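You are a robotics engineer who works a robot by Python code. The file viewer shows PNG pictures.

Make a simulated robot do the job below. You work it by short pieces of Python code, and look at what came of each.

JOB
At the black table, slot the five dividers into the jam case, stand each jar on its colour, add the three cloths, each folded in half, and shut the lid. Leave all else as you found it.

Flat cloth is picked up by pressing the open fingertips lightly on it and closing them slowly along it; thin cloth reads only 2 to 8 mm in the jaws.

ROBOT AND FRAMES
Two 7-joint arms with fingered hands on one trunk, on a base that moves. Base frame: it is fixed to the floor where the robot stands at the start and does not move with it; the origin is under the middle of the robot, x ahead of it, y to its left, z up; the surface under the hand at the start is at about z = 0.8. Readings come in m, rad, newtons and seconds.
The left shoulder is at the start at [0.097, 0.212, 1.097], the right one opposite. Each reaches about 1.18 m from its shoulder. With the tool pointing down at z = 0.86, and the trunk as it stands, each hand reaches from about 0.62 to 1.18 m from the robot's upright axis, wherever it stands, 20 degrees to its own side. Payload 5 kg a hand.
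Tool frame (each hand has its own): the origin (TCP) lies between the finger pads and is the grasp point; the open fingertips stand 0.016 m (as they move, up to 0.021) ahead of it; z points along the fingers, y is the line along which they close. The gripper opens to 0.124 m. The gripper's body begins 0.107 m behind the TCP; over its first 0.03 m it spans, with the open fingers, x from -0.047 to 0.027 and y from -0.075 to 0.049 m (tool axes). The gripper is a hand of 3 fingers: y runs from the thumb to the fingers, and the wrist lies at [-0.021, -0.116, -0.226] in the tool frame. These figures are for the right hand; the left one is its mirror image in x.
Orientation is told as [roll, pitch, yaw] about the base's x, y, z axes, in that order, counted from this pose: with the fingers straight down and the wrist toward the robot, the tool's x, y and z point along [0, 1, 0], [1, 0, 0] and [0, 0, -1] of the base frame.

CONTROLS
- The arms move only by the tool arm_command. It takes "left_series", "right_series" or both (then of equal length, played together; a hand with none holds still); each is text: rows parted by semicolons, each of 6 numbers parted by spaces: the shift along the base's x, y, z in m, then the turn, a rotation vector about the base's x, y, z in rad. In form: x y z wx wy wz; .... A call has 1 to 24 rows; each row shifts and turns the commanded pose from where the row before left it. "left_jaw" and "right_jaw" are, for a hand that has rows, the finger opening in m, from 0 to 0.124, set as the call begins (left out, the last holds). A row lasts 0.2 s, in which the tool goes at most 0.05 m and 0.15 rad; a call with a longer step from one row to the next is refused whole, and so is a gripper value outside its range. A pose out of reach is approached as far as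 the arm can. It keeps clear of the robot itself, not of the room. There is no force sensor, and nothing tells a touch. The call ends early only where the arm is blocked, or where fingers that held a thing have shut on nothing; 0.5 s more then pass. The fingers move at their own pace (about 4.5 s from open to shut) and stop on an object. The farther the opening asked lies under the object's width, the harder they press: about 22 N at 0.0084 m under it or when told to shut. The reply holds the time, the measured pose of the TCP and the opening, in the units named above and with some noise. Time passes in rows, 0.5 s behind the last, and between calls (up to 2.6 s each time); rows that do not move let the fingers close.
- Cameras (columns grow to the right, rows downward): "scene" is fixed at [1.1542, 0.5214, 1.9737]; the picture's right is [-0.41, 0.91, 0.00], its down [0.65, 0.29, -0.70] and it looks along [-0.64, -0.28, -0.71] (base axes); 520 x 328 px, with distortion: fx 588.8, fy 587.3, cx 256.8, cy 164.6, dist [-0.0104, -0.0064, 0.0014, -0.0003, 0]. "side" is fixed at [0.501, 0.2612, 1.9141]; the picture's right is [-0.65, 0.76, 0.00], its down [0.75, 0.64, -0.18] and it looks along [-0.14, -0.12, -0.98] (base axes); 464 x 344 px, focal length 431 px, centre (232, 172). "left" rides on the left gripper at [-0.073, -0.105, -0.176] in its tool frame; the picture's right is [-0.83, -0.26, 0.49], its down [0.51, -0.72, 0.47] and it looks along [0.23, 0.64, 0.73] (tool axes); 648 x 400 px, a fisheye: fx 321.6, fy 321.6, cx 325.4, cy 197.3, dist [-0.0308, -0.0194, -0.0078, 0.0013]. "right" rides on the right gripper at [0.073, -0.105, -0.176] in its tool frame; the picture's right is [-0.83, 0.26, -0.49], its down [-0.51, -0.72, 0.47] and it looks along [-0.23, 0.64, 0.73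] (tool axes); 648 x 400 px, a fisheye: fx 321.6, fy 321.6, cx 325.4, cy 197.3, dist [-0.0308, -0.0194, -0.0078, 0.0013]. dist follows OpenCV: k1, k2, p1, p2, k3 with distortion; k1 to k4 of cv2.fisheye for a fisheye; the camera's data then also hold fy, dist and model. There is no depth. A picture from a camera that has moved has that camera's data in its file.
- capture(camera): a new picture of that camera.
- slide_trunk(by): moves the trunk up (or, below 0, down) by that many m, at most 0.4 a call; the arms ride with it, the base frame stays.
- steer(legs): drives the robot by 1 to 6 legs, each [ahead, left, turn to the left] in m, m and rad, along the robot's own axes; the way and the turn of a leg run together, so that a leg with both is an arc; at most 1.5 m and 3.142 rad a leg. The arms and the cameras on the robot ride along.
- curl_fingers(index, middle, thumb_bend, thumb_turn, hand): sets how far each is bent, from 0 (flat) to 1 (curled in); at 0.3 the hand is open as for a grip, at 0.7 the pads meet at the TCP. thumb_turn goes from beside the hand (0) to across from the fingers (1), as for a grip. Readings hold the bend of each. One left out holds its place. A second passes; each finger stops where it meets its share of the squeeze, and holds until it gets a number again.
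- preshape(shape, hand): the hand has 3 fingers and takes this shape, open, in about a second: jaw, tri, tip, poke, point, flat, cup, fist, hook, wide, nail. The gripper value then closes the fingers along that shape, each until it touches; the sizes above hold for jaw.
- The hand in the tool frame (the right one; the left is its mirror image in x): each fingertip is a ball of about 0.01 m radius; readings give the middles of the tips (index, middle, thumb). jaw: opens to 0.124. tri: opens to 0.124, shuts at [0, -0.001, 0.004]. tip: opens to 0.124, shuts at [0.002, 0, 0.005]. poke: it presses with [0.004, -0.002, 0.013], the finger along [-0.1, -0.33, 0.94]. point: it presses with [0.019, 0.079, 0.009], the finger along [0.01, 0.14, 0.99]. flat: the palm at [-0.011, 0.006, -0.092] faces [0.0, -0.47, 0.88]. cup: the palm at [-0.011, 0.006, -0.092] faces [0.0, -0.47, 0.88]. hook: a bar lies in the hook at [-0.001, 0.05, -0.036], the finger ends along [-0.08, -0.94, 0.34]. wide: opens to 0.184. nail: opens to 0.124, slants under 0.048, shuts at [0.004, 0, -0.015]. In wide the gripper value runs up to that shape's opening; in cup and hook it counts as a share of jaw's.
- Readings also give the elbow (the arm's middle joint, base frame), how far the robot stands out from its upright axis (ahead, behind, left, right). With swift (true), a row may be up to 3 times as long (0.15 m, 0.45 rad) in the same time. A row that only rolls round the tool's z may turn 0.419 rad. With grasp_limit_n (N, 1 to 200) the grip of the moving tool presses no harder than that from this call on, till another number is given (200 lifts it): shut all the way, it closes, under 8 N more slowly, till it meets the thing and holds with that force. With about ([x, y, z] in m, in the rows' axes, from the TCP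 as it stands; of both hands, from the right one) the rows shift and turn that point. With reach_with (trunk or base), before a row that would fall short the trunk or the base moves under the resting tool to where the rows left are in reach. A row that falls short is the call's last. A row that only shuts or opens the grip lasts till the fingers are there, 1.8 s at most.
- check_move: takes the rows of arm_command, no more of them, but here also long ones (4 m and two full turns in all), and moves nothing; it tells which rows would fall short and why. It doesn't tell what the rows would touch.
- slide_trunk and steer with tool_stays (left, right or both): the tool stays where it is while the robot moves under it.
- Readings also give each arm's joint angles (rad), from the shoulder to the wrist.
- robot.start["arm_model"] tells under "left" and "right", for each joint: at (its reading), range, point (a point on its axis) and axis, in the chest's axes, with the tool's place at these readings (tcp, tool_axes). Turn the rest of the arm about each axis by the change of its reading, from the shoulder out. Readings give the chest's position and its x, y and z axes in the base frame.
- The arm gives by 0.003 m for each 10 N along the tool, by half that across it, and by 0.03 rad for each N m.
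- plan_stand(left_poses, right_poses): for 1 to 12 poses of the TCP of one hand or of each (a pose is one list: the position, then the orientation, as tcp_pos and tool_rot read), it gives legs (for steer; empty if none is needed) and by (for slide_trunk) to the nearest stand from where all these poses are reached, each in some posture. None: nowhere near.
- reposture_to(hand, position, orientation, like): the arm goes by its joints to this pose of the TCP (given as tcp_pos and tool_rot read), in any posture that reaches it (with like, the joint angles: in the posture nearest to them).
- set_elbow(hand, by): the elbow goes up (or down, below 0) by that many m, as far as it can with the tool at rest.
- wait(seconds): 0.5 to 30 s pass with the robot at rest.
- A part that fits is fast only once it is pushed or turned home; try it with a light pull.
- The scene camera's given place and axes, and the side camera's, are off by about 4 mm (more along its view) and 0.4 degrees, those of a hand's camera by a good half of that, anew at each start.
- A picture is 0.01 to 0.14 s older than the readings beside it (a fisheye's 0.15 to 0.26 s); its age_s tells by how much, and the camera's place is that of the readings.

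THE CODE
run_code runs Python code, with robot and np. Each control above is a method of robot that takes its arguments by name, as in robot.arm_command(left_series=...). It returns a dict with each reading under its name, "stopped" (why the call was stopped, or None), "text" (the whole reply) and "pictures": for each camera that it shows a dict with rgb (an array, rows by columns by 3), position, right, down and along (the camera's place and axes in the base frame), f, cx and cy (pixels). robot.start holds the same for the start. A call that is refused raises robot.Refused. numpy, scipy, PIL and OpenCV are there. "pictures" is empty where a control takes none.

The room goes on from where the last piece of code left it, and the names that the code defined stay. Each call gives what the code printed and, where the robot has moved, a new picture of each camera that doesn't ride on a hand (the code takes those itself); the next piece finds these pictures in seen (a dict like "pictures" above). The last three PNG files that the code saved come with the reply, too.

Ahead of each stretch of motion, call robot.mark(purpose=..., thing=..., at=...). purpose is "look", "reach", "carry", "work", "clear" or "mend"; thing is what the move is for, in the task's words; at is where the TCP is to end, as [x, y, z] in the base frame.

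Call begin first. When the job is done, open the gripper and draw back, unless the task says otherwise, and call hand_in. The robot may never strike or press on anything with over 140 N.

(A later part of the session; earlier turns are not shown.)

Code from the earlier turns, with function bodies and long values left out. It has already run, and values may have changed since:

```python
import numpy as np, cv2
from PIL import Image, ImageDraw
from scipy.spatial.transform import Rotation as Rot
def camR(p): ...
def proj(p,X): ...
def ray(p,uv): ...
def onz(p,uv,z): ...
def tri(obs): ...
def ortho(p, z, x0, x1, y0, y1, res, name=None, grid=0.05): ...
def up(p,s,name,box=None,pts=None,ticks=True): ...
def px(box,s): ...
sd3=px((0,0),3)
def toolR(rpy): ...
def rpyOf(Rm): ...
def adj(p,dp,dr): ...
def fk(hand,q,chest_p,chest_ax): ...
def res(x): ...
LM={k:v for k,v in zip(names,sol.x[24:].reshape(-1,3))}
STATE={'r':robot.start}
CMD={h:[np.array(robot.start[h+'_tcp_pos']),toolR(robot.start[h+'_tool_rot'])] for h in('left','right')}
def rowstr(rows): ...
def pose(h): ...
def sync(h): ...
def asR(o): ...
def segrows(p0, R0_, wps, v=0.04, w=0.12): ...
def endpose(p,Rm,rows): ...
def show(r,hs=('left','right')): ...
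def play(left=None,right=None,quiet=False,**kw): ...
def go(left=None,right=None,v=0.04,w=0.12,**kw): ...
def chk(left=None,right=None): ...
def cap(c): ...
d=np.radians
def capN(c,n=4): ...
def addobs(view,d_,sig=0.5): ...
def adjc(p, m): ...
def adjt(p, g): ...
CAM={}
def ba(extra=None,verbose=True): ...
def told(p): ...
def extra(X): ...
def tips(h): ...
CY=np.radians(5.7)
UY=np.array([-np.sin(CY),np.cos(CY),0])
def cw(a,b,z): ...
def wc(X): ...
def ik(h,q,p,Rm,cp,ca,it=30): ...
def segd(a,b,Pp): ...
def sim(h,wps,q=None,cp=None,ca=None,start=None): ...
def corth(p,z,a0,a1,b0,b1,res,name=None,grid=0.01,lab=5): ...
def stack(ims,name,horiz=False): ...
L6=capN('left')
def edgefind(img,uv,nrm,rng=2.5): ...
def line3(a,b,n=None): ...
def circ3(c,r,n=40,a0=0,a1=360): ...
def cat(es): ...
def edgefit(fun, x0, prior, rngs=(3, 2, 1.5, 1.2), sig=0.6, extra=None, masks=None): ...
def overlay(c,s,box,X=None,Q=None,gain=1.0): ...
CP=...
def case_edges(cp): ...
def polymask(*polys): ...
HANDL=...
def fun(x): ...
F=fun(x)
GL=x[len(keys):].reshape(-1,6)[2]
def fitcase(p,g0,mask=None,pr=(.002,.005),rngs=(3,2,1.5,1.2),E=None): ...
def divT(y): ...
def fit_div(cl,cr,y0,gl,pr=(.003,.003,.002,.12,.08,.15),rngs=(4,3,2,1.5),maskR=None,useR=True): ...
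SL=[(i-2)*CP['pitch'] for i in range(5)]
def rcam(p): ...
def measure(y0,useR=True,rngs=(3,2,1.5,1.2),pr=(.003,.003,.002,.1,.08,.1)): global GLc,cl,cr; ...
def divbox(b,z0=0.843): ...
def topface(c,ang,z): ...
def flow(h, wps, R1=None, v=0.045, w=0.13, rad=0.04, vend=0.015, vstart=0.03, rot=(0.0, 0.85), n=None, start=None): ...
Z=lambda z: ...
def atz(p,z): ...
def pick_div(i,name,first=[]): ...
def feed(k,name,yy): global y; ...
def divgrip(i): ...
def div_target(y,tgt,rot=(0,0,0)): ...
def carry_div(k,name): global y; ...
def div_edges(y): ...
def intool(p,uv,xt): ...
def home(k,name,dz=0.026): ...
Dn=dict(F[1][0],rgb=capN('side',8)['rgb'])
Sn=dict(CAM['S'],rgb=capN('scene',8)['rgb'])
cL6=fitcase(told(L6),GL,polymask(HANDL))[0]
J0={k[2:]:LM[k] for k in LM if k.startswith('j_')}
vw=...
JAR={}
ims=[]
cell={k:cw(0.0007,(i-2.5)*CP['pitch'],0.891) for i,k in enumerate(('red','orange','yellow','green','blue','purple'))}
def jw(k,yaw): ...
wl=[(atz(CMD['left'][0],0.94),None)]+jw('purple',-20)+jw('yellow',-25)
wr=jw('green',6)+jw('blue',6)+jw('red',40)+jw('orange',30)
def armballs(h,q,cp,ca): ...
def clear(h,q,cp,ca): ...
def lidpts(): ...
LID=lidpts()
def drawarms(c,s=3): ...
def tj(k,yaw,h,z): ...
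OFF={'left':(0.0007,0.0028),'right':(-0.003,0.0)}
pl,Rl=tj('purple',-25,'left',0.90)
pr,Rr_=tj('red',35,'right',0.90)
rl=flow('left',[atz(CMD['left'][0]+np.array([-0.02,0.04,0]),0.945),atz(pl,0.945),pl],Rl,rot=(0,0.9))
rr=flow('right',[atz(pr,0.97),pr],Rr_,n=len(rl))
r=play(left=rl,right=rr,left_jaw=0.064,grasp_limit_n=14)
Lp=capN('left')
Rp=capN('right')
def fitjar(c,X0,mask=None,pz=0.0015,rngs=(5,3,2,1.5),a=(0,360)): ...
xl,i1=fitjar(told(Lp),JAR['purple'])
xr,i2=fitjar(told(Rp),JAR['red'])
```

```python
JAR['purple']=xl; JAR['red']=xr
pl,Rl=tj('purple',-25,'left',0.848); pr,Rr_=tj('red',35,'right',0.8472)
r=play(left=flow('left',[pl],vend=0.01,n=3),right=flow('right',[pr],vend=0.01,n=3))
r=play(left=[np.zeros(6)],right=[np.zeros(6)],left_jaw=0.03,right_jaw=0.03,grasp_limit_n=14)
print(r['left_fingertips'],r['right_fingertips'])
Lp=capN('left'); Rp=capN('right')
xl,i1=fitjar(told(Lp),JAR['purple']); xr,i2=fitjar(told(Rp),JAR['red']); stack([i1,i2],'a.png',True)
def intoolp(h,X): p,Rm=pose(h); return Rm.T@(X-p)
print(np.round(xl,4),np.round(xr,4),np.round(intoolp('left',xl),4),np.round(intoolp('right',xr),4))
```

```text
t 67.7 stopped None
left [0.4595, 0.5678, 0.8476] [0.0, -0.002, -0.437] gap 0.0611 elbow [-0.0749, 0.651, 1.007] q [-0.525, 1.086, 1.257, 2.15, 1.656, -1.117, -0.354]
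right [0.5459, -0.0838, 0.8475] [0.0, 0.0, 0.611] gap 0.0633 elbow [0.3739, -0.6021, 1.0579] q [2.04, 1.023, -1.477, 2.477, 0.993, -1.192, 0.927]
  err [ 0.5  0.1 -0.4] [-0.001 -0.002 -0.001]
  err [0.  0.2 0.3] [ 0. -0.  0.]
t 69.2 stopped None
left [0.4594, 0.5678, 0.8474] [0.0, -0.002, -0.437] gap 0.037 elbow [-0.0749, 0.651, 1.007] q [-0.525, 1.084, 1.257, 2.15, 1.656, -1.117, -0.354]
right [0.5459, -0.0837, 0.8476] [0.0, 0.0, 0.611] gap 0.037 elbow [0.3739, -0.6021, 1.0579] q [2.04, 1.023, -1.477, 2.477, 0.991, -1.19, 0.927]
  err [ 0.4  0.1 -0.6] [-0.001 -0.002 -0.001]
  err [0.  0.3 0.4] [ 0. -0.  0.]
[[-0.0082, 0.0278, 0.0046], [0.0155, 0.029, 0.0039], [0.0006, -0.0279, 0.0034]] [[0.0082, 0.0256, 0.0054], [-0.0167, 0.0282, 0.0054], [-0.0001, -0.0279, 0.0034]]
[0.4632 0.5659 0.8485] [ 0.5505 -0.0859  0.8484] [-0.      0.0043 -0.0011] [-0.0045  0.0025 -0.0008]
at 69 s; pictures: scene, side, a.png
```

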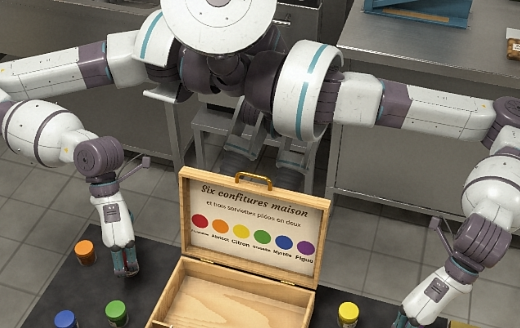

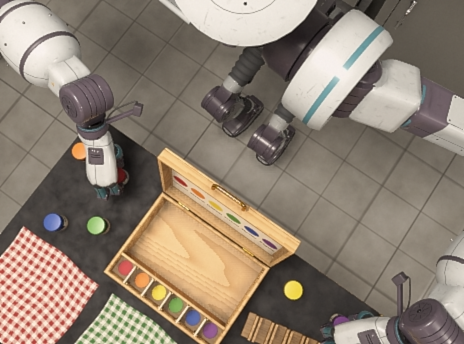

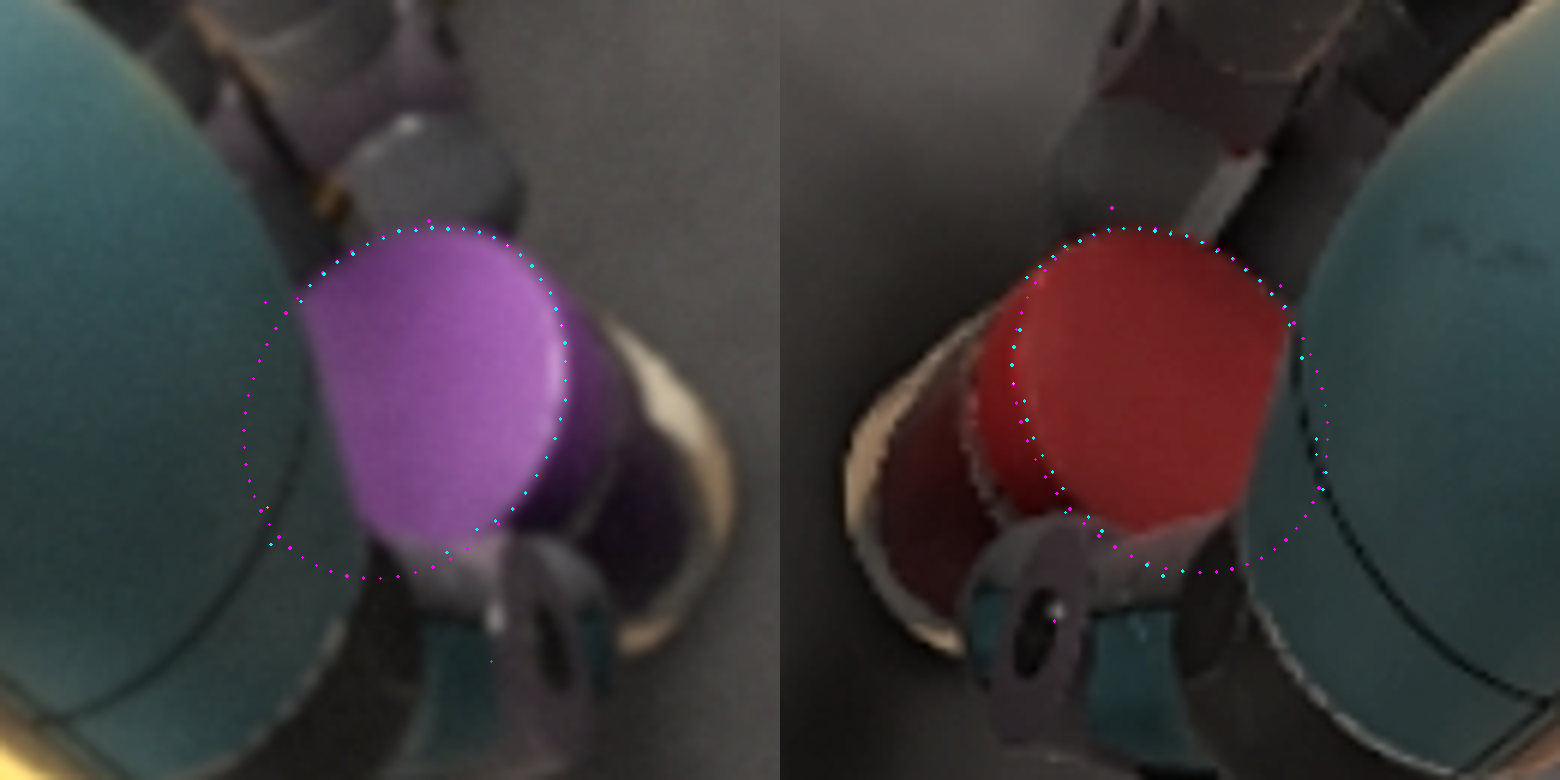

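```python
lib9=r'''
PLACED=[]
COL=('red','orange','yellow','green','blue','purple')
def visible(c,X):
    o=wc(c['position']); Xc=np.array([wc(x) for x in X]); ok=np.ones(len(X),bool)
    for dz in np.arange(0.0012,0.09,0.0012):
        Q=Xc+(o-Xc)*(dz/(o[2]-Xc[:,2]))[:,None]; a,b,z=Q.T
        ins=(z<0.8725)&(((a>-0.029)&(a<-0.0232))|((a>0.025)&(a<0.032))|((a>-0.198)&(a<-0.191))|((abs(b)>0.150)&(abs(b)<0.157)&(a<0.032)&(a>-0.198)))&(abs(b)<0.157)
        for s in SL: ins|=(z<0.888)&(abs(b-s)<0.0025)&(abs(a-0.0007)<0.024)
        for k in PLACED: ins|=(z<0.8925)&(np.hypot(a-0.0007,b-(COL.index(k)-2.5)*CP['pitch'])<0.0225)
        ok&=~ins
    return ok
def case_edges2(c,cloth=False):
    es=[case_edges(CP)]
    if not cloth:
        es+=[line3(cw(-0.035,s*0.150,CP['zc']),cw(-0.185,s*0.150,CP['zc']),20) for s in(-1,1)]+[line3(cw(-0.191,-0.14,CP['zc']),cw(-0.191,0.14,CP['zc']),25)]
    X,Tn=cat(es); ok=visible(c,X)
    if cloth: ok&=X[:,2]>0.82
    return X[ok],Tn[ok]
def mirror(P_): return [(650-u,v) for u,v in P_]
HANDJ=[(0,170),(60,180),(110,150),(215,100),(265,105),(325,170),(350,200),(385,240),(398,275),(385,320),(360,335),(300,345),(195,285),(150,400),(0,400)]
HM={'left':polymask(HANDJ),'right':polymask(mirror(HANDJ))}
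G={'left':np.array([2,0.3,-0.3,0,0,0])/1000,'right':np.array([-1.9,2.2,0,0,0,0])/1000}
def jar_edges(y,c,rb=0.0212):
    Rm=Rot.from_rotvec([y[3],y[4],0]).as_matrix(); top=np.array(y[:3])
    dv=c['position']-top; a0=np.degrees(np.arctan2(dv[1],dv[0])-CY)
    X1,T1=circ3(np.zeros(3),0.0211,50); X2,T2=circ3([0,0,-0.0485],rb,24,a0-75,a0+75)
    return top+np.r_[X1,X2]@Rm.T,np.r_[T1,T2]@Rm.T
THUMB=[(0,150),(240,170),(285,205),(302,235),(312,262),(318,272),(335,272),(352,282),(358,305),(340,330),(250,340),(0,340)]
TM={'left':polymask(THUMB),'right':polymask(mirror(THUMB))}
def measure_jar(h,k,jt):
    p=capN(h,3); c=told(p); c,g,t_=fitcase(c,G[h],HM[h],pr=(.003,.006),rngs=(5,3,2,1.5,1.2),E=case_edges2(adjt(c,G[h]))); G[h]=g
    tp,Rm=pose(h); X0=tp+g[:3]+Rm@jt
    y,sd_,tg=edgefit(lambda y:[(c,jar_edges(y,c))],np.r_[X0,0,0],np.array([.002,.002,.0007,.04,.04]),rngs=(3,2,1.5),masks=[TM[h]])
    bot=y[:3]+Rot.from_rotvec([y[3],y[4],0]).apply([0,0,-0.049]); ce=np.array([0.0007,(COL.index(k)-2.5)*CP['pitch'],0])
    print(h,k,'g',np.round(g*1000,1),'top',np.round((wc(y[:3])-ce)*1000,1),'bot',np.round((wc(bot)-ce)*1000,1),'pred',np.round((wc(X0)-ce)*1000,1))
    u,v=proj(c,y[:3]).astype(int); u+=25 if h=='left' else -25
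    return y,bot,overlay(c,4,(u-100,v-100,u+100,v+100),np.r_[jar_edges(y,c)[0],case_edges2(c)[0]],np.r_[tg[0][0][tg[0][2]],t_[0][t_[2]]],gain=1.2)
'''
open('lib9.py','w').write(lib9); exec(lib9)
JT={'left':intoolp('left',xl),'right':intoolp('right',xr)}
def over(h,k,ztop,yaw=None):
    Rm=toolR([0,0,CY if yaw is None else d(yaw)]); return atz(cell[k],ztop)-G[h][:3]-Rm@JT[h],Rm
pl,Rl=over('left','purple',0.946); pr,Rr_=over('right','red',0.946)
robot.mark(purpose='carry',thing='purple jar and red jar',at=list(pl-Z(0.053)))
a_=CMD['left'][0]; b_=CMD['right'][0]
wl=[atz(a_,0.93),np.array([0.62,0.45,0.965]),atz(pl,0.965),pl]; wr=[atz(b_,0.95),np.array([0.67,-0.01,0.965]),atz(pr,0.965),pr]
rl=flow('left',wl,Rl,vstart=0.012,vend=0.01,rot=(0.2,0.85)); rr=flow('right',wr,Rr_,vstart=0.012,vend=0.01,rot=(0.3,0.85),n=len(rl))
def simrows(h,rows,q=None,start=None,cp=None,ca=None):
    r=STATE['r']; q=r[h+'_joint angles'] if q is None else q; p,Rm=CMD[h] if start is None else start; mn={}; em=0
    cp=r['chest position'] if cp is None else cp; ca=r['chest axes'] if ca is None else ca
    for row in rows:
        p,Rm=endpose(p,Rm,[row]); q,e=ik(h,q,p,Rm,cp,ca); c,pts=clear(h,q,cp,ca); mn={k:min(v,mn.get(k,9)) for k,v in c.items()}; em=max(em,e)
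    print(h,len(rows),'rows e%.3f'%em,'elb',np.round(pts[3],2),'q',np.round(q,2),' '.join('%s %.3f'%kv for kv in mn.items())); return min(mn.values()),q
if min(simrows('left',rl)[0],simrows('right',rr)[0])>0.02:
    r=play(left=rl,right=rr); print(r['left_fingertips'],r['right_fingertips'])
    yl,bl,i1=measure_jar('left','purple',JT['left']); yr,br,i2=measure_jar('right','red',JT['right']); stack([i1,i2],'a.png',True)
```

```text
left 12 rows e0.000 elb [0.24 0.67 1.14] q [-0.58  1.82  1.34  2.21  1.17 -1.27  1.05] up 0.200 fore 0.065 wr 0.072 hand 0.122 cam 0.072
right 12 rows e0.000 elb [ 0.54 -0.38  1.13] q [ 2.25  0.44 -1.47  1.99  1.03 -1.58  1.43] up 0.294 fore 0.096 wr 0.075 hand 0.105 cam 0.053
t 72.3 stopped None
left [0.669, 0.3393, 0.9449] [0.0, 0.004, 0.101] gap 0.037 elbow [0.244, 0.6659, 1.1461] q [-0.569, 1.826, 1.326, 2.203, 1.171, -1.269, 1.054]
right [0.6988, 0.0895, 0.9446] [0.0, 0.0, 0.096] gap 0.0344 elbow [0.5441, -0.382, 1.1261] q [2.25, 0.436, -1.471, 1.99, 1.026, -1.58, 1.429]
  err [ 0.9  0.5 -0.3] [-0.     0.004  0.002]
  err [ 0.4 -0.8 -0.6] [ 0.    -0.    -0.003]
[[-0.0082, 0.0278, 0.0046], [0.0155, 0.029, 0.0039], [0.0006, -0.0279, 0.0034]] [[0.0077, 0.0254, 0.0057], [-0.0163, 0.0269, 0.0041], [-0.0009, -0.0292, 0.0033]]
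left purple g [-1.8 -1.6  0.7  3.3  4.3 -0.6] top [ -4.2  -1.  946.5] bot [ -5.5   0.  897.5] pred [ -3.   -1.1 946.6]
right red g [-4.5  2.9  2.   1.4 -6.2 11.3] top [-3.300e+00 -5.000e-01  9.471e+02] bot [-3.100e+00  4.000e-01  8.981e+02] pred [-2.200e+00  1.000e-01  9.474e+02]
at 72 s; pictures: scene, side, a.png
```

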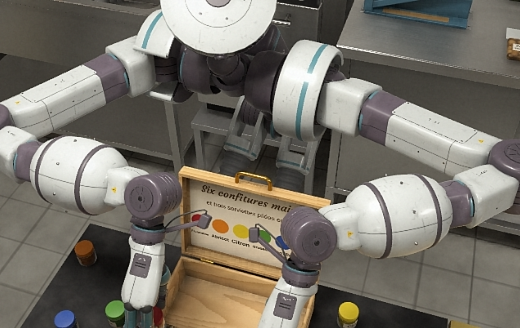

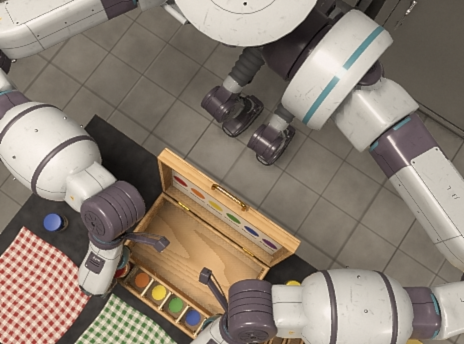

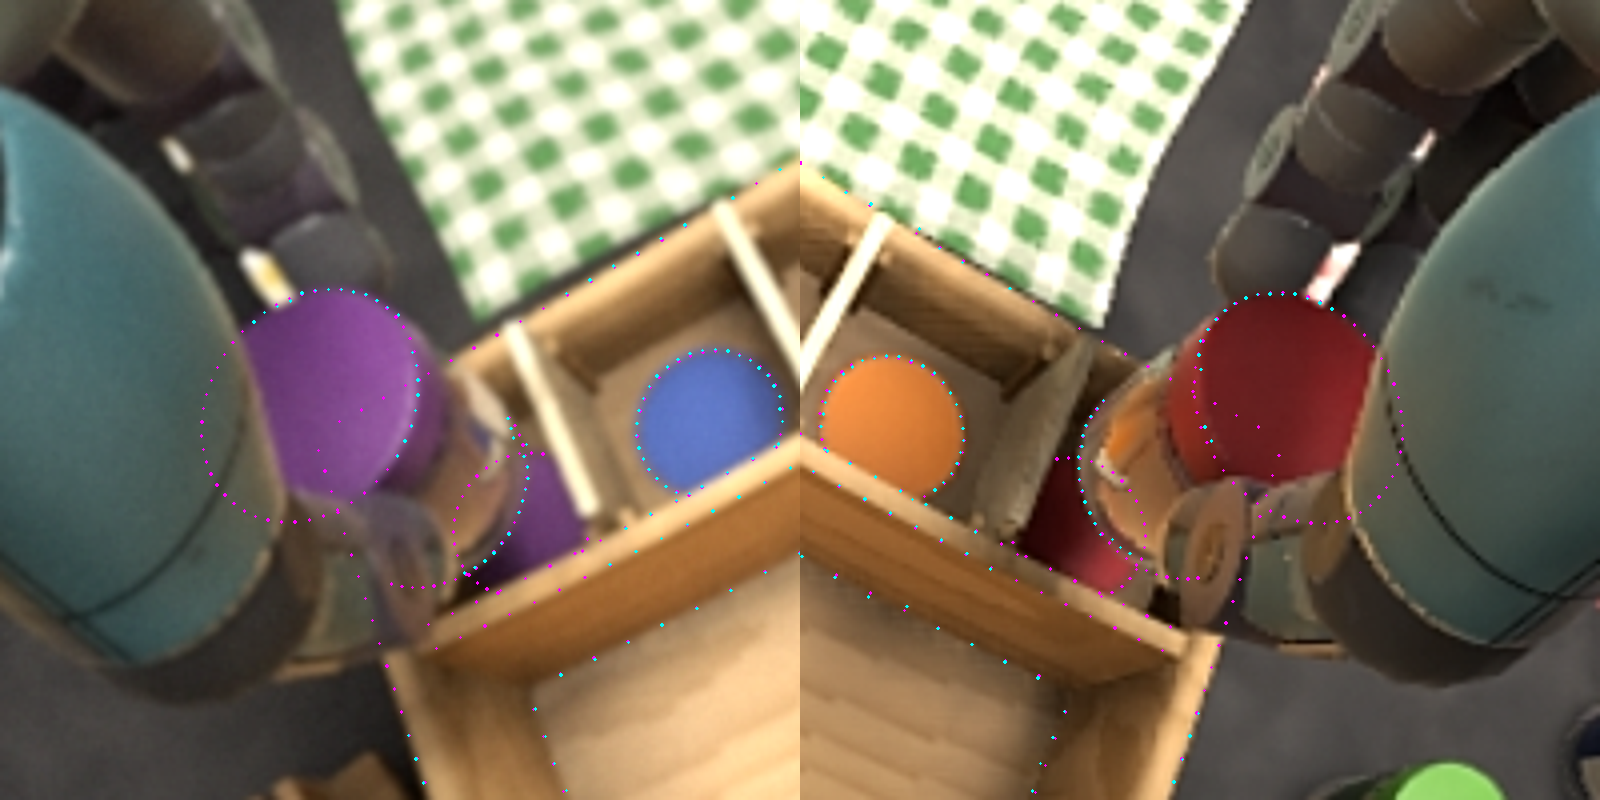

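```python
def lower_target(h,k,y,bot,ztop):
    m=0.65*bot+0.35*y[:3]; p=0.8*pose(h)[0]+0.2*CMD[h][0]
    return p+np.r_[(cell[k]-m)[:2],ztop-y[2]]
tl=lower_target('left','purple',yl,bl,0.941); tr=lower_target('right','red',yr,br,0.941)
r=go(left=[(tl,None,2),(tl-Z(0.026),None,3)],right=[(tr,None,2),(tr-Z(0.026),None,3)])
print(r['left_fingertips'],r['right_fingertips'])
ez=[pose(h)[0][2]-CMD[h][0][2] for h in('left','right')]
yl,bl,i1=measure_jar('left','purple',JT['left']); yr,br,i2=measure_jar('right','red',JT['right']); stack([i1,i2],'a.png',True)
```

```text
t 73.7 stopped None
left [0.6747, 0.3401, 0.913] [0.0, 0.004, 0.101] gap 0.037 elbow [0.2469, 0.665, 1.1409] q [-0.602, 1.829, 1.283, 2.199, 1.114, -1.216, 1.08]
right [0.7024, 0.0896, 0.9122] [-0.002, 0.0, 0.096] gap 0.0344 elbow [0.5448, -0.3821, 1.107] q [2.208, 0.438, -1.499, 1.99, 0.974, -1.557, 1.438]
  err [ 0.9  0.1 -0.5] [-0.     0.004  0.002]
  err [ 0.5 -0.3 -0.4] [-0.002 -0.    -0.003]
[[-0.0082, 0.0278, 0.0046], [0.0155, 0.029, 0.0039], [0.0006, -0.0279, 0.0034]] [[0.0077, 0.0254, 0.0057], [-0.0163, 0.0269, 0.0041], [-0.0009, -0.0292, 0.0033]]
left purple g [-2.4 -1.8  3.7  5.1  4.9  0.6] top [ 9.000e-01 -9.000e-01  9.179e+02] bot [ -1.7   1.5 869. ] pred [  2.1  -1.  917.7]
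right red g [-3.8  1.9  5.3  4.4 -4.8  3.5] top [  1.8  -2.6 918.1] bot [-6.000e-01 -2.000e+00  8.691e+02] pred [  2.   -1.2 918.3]
at 74 s; pictures: scene, side, a.png
```

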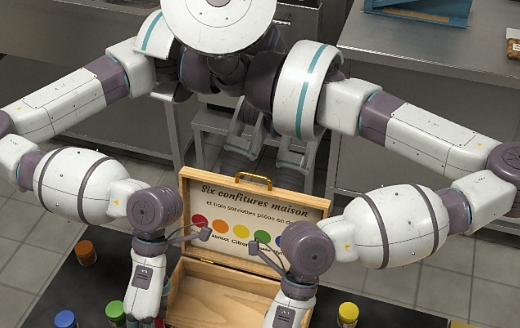

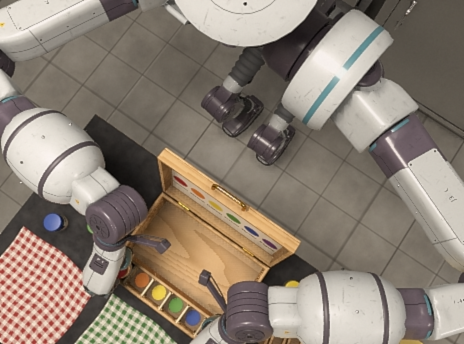

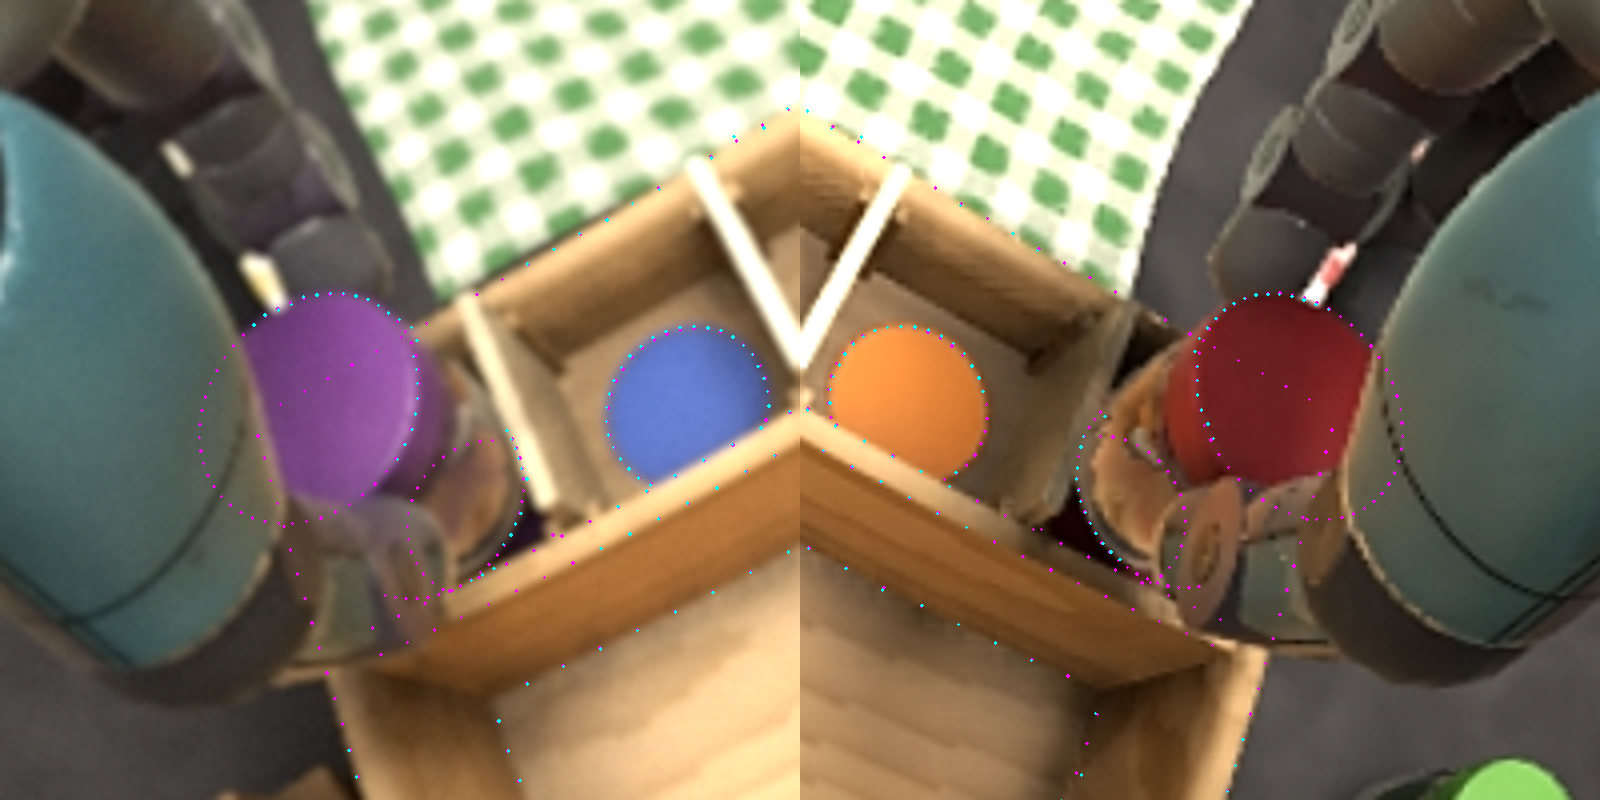

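```python
a_=CMD['left'][0]; b_=CMD['right'][0]
r=go(left=[(atz(a_,0.895),None,2),(atz(a_,0.889),None,2)],right=[(atz(b_,0.895)+0.0007*UY,None,2),(atz(b_,0.889)+0.0007*UY,None,2)])
print(r['left_fingertips'],r['right_fingertips'])
Lp=capN('left'); Rp=capN('right')
stack([overlay(told(Lp),4,(250,170,450,370),gain=1.2),overlay(told(Rp),4,(200,170,400,370),gain=1.2)],'a.png',True)
```

```text
t 74.9 stopped None
left [0.675, 0.3403, 0.8921] [-0.004, -0.009, 0.101] gap 0.0366 elbow [0.246, 0.6669, 1.13] q [-0.668, 1.822, 1.306, 2.206, 1.058, -1.19, 1.101]
right [0.7016, 0.0904, 0.89] [-0.002, -0.002, 0.096] gap 0.0344 elbow [0.5451, -0.382, 1.0979] q [2.19, 0.438, -1.529, 1.991, 0.942, -1.534, 1.456]
  err [1.2 0.3 3.1] [-0.003 -0.009  0.001]
  err [-0.2 -0.2  1. ] [-0.002 -0.002 -0.003]
[[-0.0086, 0.0271, 0.005], [0.0163, 0.0269, 0.0039], [0.0006, -0.0279, 0.0034]] [[0.0077, 0.0254, 0.0057], [-0.0163, 0.0269, 0.0041], [-0.0009, -0.0292, 0.0033]]
at 75 s; pictures: scene, side, a.png
```

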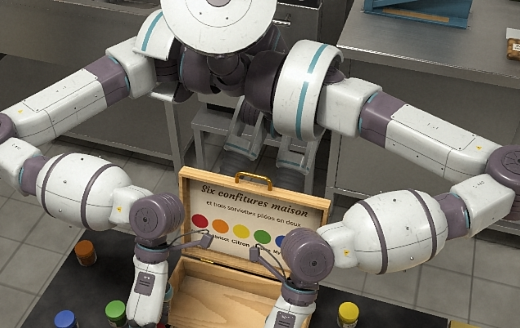

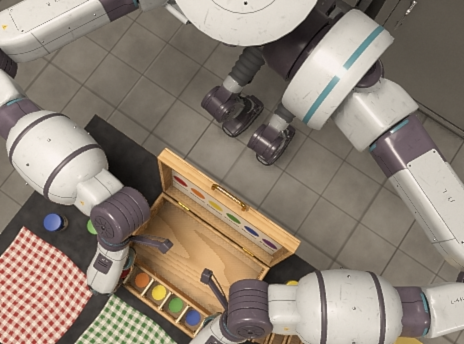

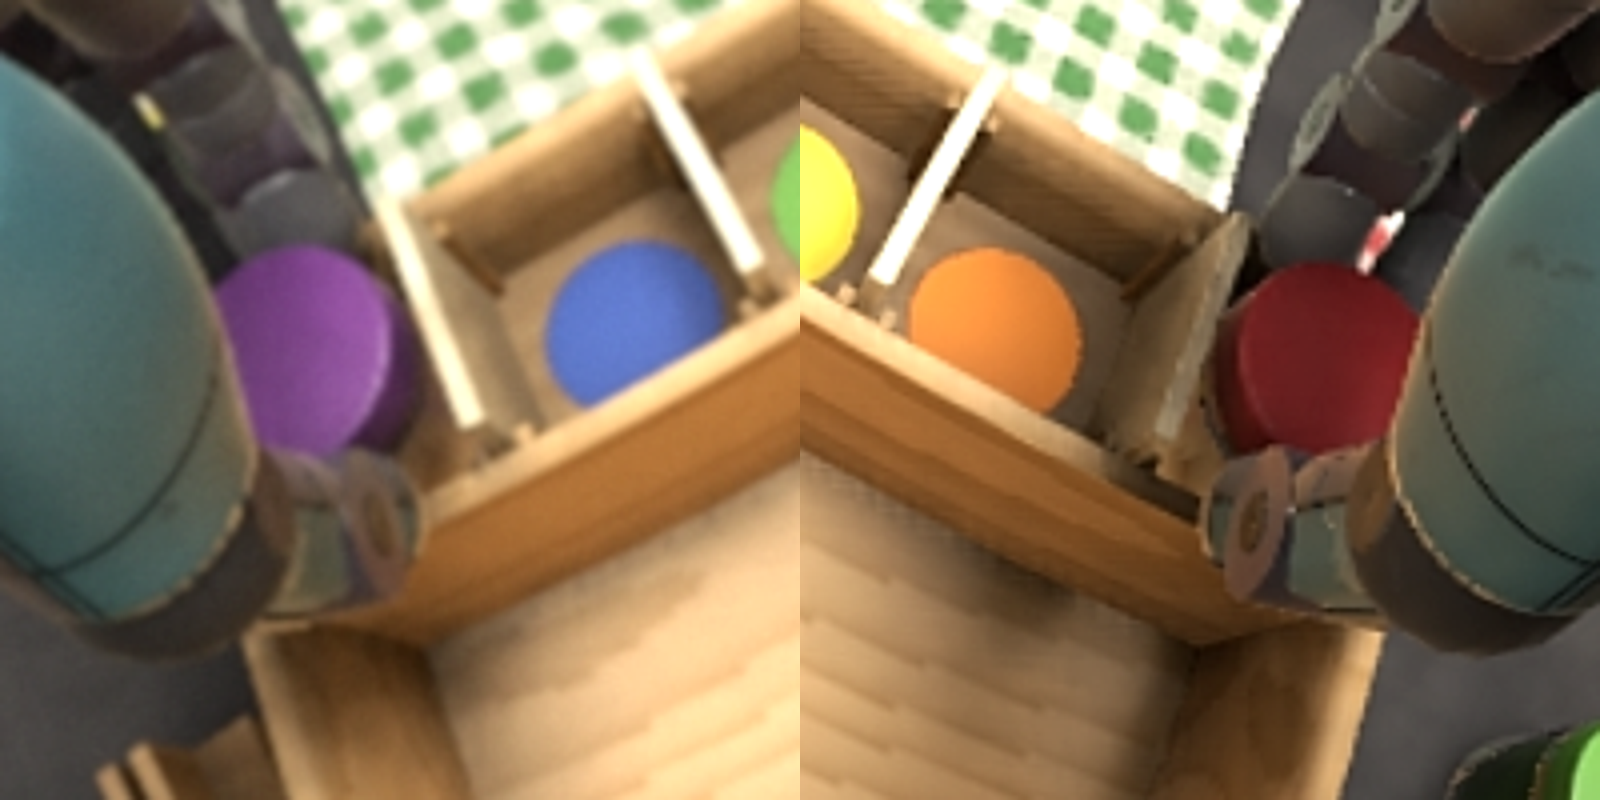

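```python
PLACED+=['purple','red']
pl,Rl=tj('yellow',-35,'left',0.895); pr,Rr_=tj('orange',28,'right',0.895)
a_=CMD['left'][0]; b_=CMD['right'][0]
rl=flow('left',[atz(a_,0.94),np.array([0.59,0.44,0.94]),atz(pl,0.93),pl],Rl,vstart=0.015,rot=(0.1,0.7),rad=0.03)
rr=flow('right',[atz(b_,0.94),np.array([0.68,-0.06,0.94]),atz(pr,0.93),pr],Rr_,vstart=0.015,rot=(0.15,0.85),rad=0.03)
if min(simrows('left',rl)[0],simrows('right',rr)[0])>0.02:
    robot.mark(purpose='clear',thing='purple jar and red jar',at=list(atz(a_,0.94)))
    r=play(left=[np.zeros(6)],right=[np.zeros(6)],left_jaw=0.056,right_jaw=0.056,quiet=True)
    robot.mark(purpose='reach',thing='yellow jar and orange jar',at=list(atz(pl,0.848)))
    r=play(left=rl,right=rr,left_jaw=0.064,right_jaw=0.064)
    Lp=capN('left'); Rp=capN('right')
    xl,i1=fitjar(told(Lp),JAR['yellow']); xr,i2=fitjar(told(Rp),JAR['orange']); stack([i1,i2],'a.png',True)
    print(np.round(xl,4),np.round(JAR['yellow'],4),np.round(xr,4),np.round(JAR['orange'],4))
```

```text
left 11 rows e0.000 elb [-0.02  0.67  1.05] q [-0.58  1.24  1.35  2.35  1.68 -1.1  -0.17] up 0.199 fore 0.056 wr 0.065 hand 0.056 cam 0.050
right 11 rows e0.000 elb [ 0.27 -0.66  1.09] q [ 2.13  1.28 -1.44  2.46  1.19 -1.14  0.77] up 0.295 fore 0.087 wr 0.066 hand 0.130 cam 0.089
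t 79.4 stopped None
left [0.4715, 0.4302, 0.895] [0.0, -0.002, -0.606] gap 0.0622 elbow [-0.017, 0.6739, 1.0409] q [-0.555, 1.23, 1.323, 2.354, 1.667, -1.11, -0.162]
right [0.5609, -0.1953, 0.8946] [-0.003, -0.002, 0.488] gap 0.0622 elbow [0.2649, -0.6611, 1.0921] q [2.126, 1.286, -1.436, 2.461, 1.176, -1.141, 0.771]
  err [0.1 0.2 0. ] [-0.001 -0.002  0.005]
  err [ 0.1 -0.2 -0.4] [-0.002 -0.003 -0.001]
[0.4719 0.4274 0.8514] [0.4741 0.429  0.849 ] [ 0.5619 -0.1979  0.8501] [ 0.5622 -0.1977  0.8495]
at 79 s; pictures: scene, side, a.png
```

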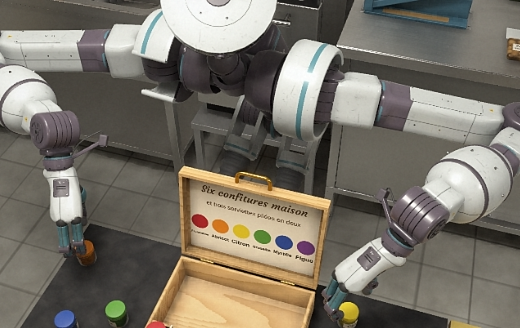

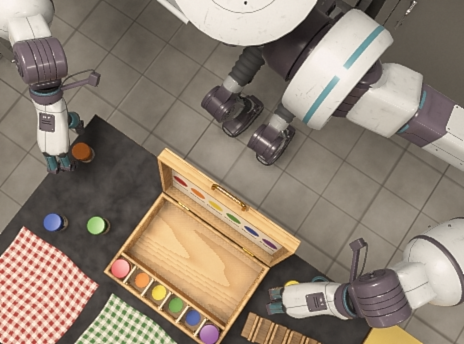

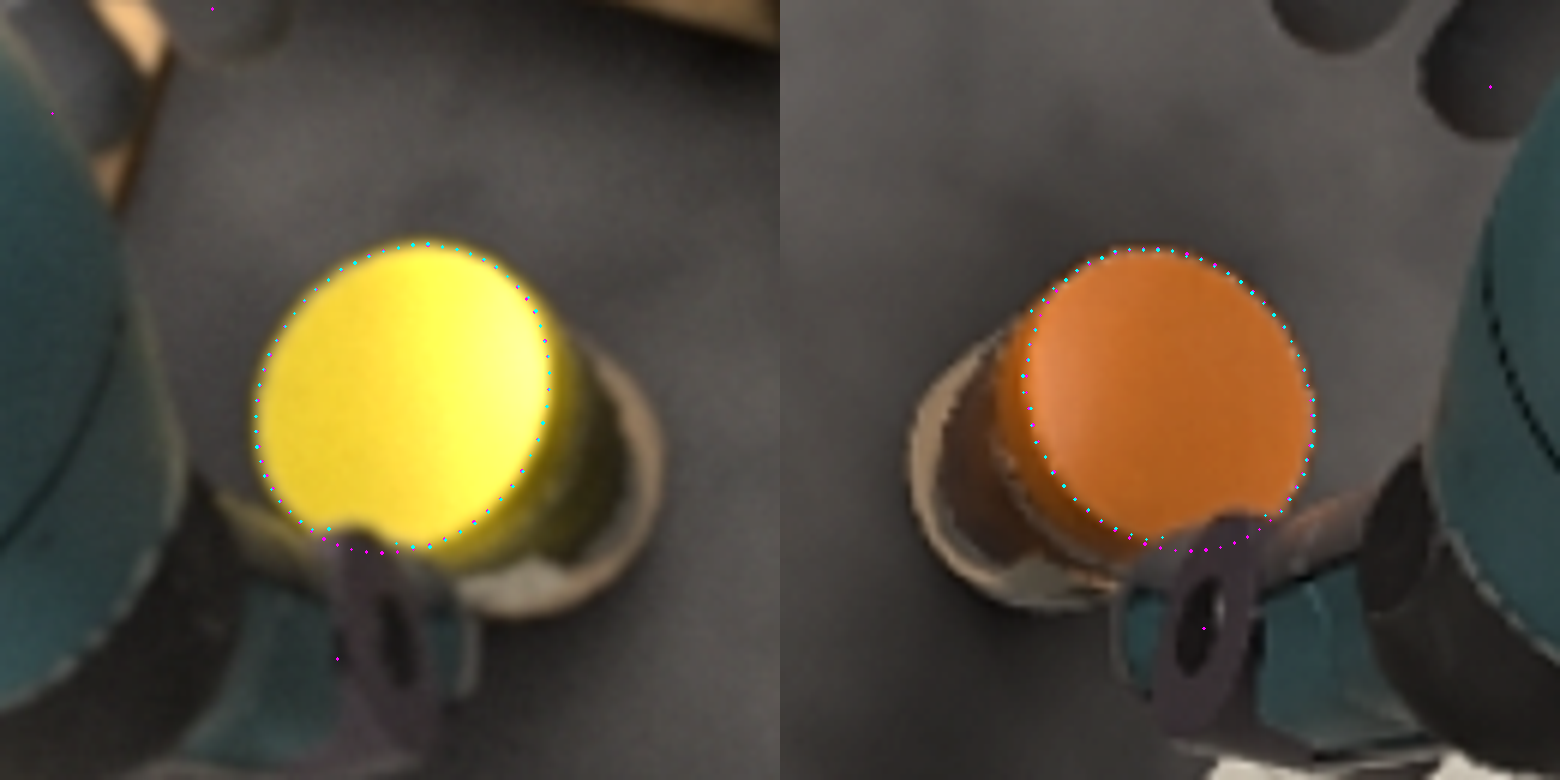

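```python
OFF={'left':(0.0002,0.0038),'right':(-0.004,0.0015)}
JAR['yellow']=xl+np.array([0.0005,0.0005,-0.001]); JAR['orange']=xr
pl,Rl=tj('yellow',-35,'left',0.849); pr,Rr_=tj('orange',28,'right',0.8483)
r=play(left=flow('left',[pl],vend=0.01,n=3),right=flow('right',[pr],vend=0.01,n=3),quiet=True)
r=play(left=[np.zeros(6)],right=[np.zeros(6)],left_jaw=0.03,right_jaw=0.03,grasp_limit_n=14)
print(r['left_fingertips'],r['right_fingertips'])
Lp=capN('left'); Rp=capN('right')
xl,i1=fitjar(told(Lp),JAR['yellow'],TM['left'],pz=0.0005); xr,i2=fitjar(told(Rp),JAR['orange'],TM['right'],pz=0.0005)
JT={'left':intoolp('left',xl),'right':intoolp('right',xr)}; print(JT)
G['right']=np.array([-4.2,2.5,1.0,2,-5,6])/1000; G['left']=np.array([-2,-1.6,0,3,4,0])/1000
def carry_jar(h,k,via,yaw=None,rot=(0.2,0.85)):
    p,Rm=over(h,k,0.948,yaw); a_=CMD[h][0]
    return flow(h,[atz(a_,0.95)]+[np.array(v_) for v_ in via]+[atz(p,0.968),p],Rm,vstart=0.012,vend=0.01,rot=rot),p
rr,p=carry_jar('right','orange',[[0.68,-0.03,0.968]])
if simrows('right',rr)[0]>0.02 and r['right_finger_gap']>0.03:
    robot.mark(purpose='carry',thing='orange jar',at=list(p-Z(0.056)))
    r=play(right=rr); print(r['right_fingertips'])
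    yr,br,i3=measure_jar('right','orange',JT['right']); stack([i2,i3],'a.png',True)
```

```text
t 82.0 stopped None
left [0.4702, 0.4303, 0.8491] [-0.002, -0.003, -0.606] gap 0.0355 elbow [-0.026, 0.6719, 1.0419] q [-0.613, 1.215, 1.251, 2.358, 1.602, -1.011, -0.188]
right [0.559, -0.1953, 0.8473] [-0.005, -0.002, 0.487] gap 0.0363 elbow [0.263, -0.661, 1.0748] q [2.04, 1.29, -1.477, 2.466, 1.052, -1.087, 0.798]
  err [1.  0.4 0.1] [-0.003 -0.001  0.005]
  err [ 0.3 -0.2 -1. ] [-0.003 -0.004 -0.002]
[[-0.0085, 0.0269, 0.0052], [0.0162, 0.0275, 0.005], [0.0003, -0.0297, 0.0031]] [[0.0088, 0.0255, 0.0049], [-0.0158, 0.0268, 0.0052], [-0.0009, -0.0283, 0.0029]]
{'left': array([-0.000649  ,  0.00212721, -0.00133845]), 'right': array([-0.00312758,  0.00033481, -0.00272668])}
right 14 rows e0.000 elb [ 0.56 -0.33  1.13] q [ 2.26  0.33 -1.48  1.92  1.02 -1.59  1.46] up 0.270 fore 0.089 wr 0.078 hand 0.129 cam 0.084
t 85.2 stopped None
right [0.6987, 0.1387, 0.9432] [0.0, 0.0, 0.098] gap 0.0348 elbow [0.5591, -0.3339, 1.135] q [2.267, 0.333, -1.496, 1.918, 1.028, -1.581, 1.468]
  err [ 0.7 -0.4 -1.1] [ 0.    -0.    -0.001]
[[0.0078, 0.0257, 0.005], [-0.0162, 0.0256, 0.0056], [-0.0009, -0.0283, 0.0029]]
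right orange g [-4.8  2.2  6.2  3.1 -2.5  3.1] top [-5.000e-01 -1.400e+00  9.518e+02] bot [ 8.000e-01 -1.500e+00  9.028e+02] pred [ 1.000e-01 -7.000e-01  9.521e+02]
at 85 s; pictures: scene, side, a.png
```

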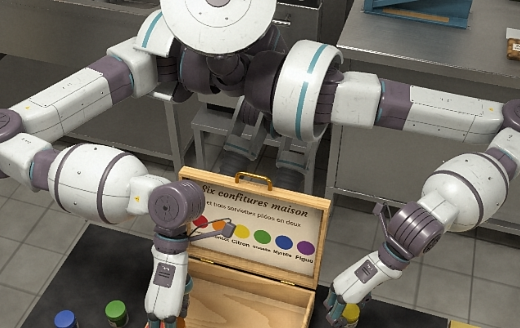

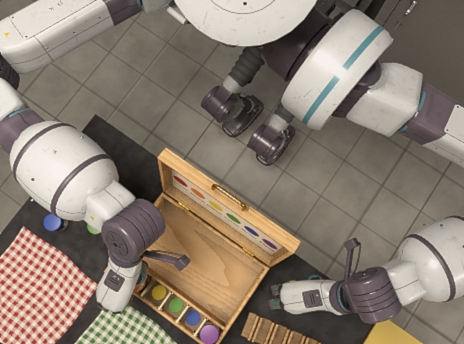

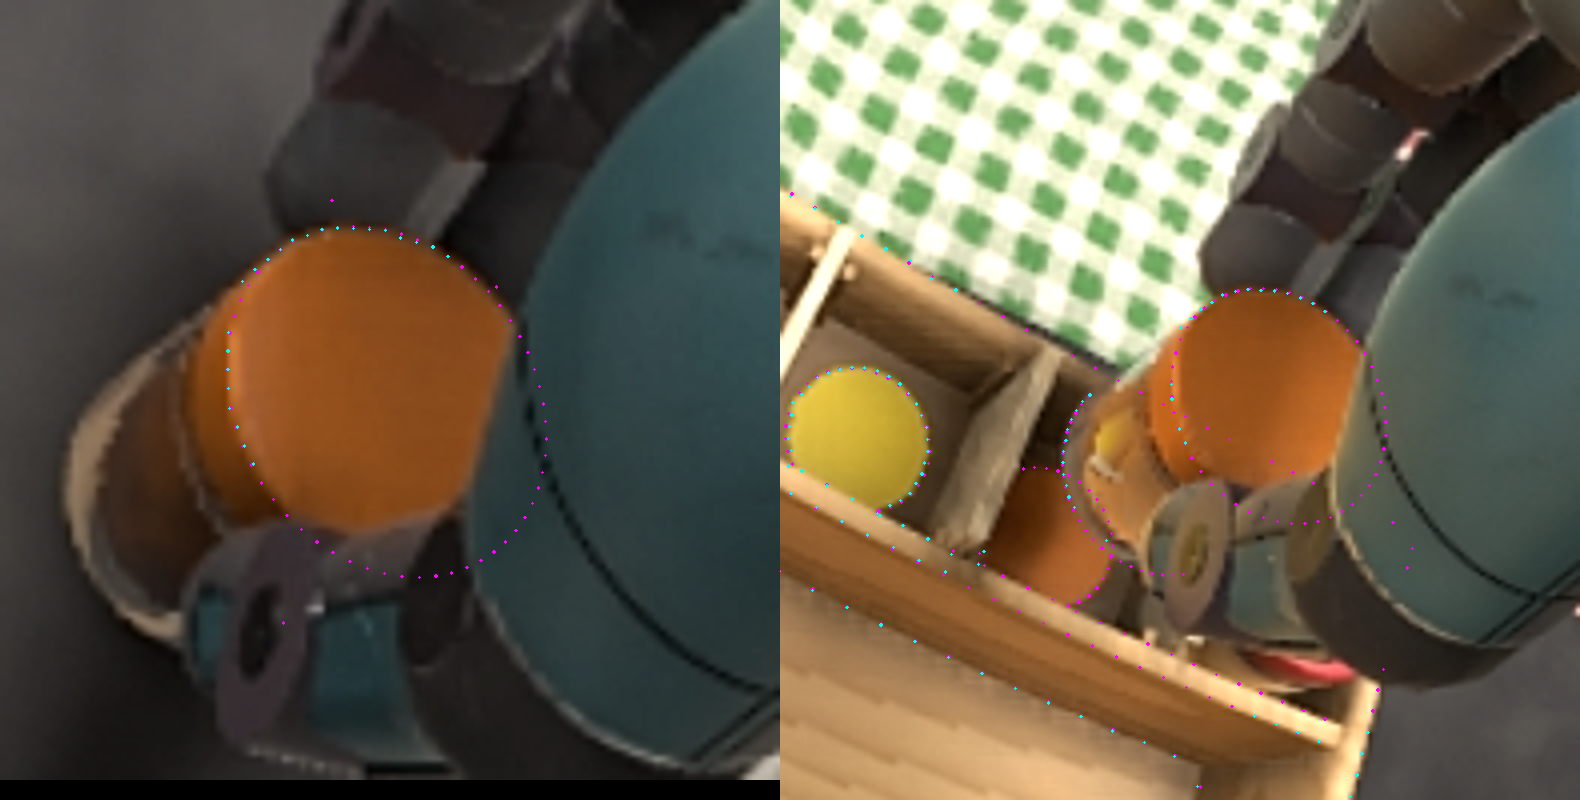

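```python
def fitcase2(p,g0,mask,pri,rngs,E):
    x,sd_,tg=edgefit(lambda g:[(adjt(p,g),E)],np.array(g0),np.array(pri),rngs=rngs,masks=[mask]); return adjt(p,x),x,tg[0]
Rp=capN('right',5); c=told(Rp); g0=np.array([-4.2,2.5,1.0,2,-5,6])/1000; E=case_edges2(adjt(c,g0))
for pz in(0.0001,0.003):
    c2,g,t_=fitcase2(c,g0,HM['right'],[.003,.003,pz,.006,.006,.006],(3,2,1.5,1.2),E)
    e=((proj(c2,E[0])-t_[0])*t_[1]).sum(1)[t_[2]]; print(np.round(g*1000,1),len(e),np.median(np.abs(e)),np.round(wc(pose('right')[0]+g[:3]+pose('right')[1]@JT['right'])*1000,1))
    overlay(c2,4,(0,100,400,400),E[0],t_[0][t_[2]],gain=1.0).save('a.png' if pz<0.001 else 'b.png')
```

```text
[-2.9  1.1  1.1 21.9  1.3  8.6] 245 0.246236829353436 [  2.5 -77.7 947. ]
[-4.8  2.2  6.2  2.7 -2.5  3.1] 272 0.20588291714453014 [ 8.000e-01 -7.640e+01  9.522e+02]
at 85 s; pictures: a.png, b.png
```

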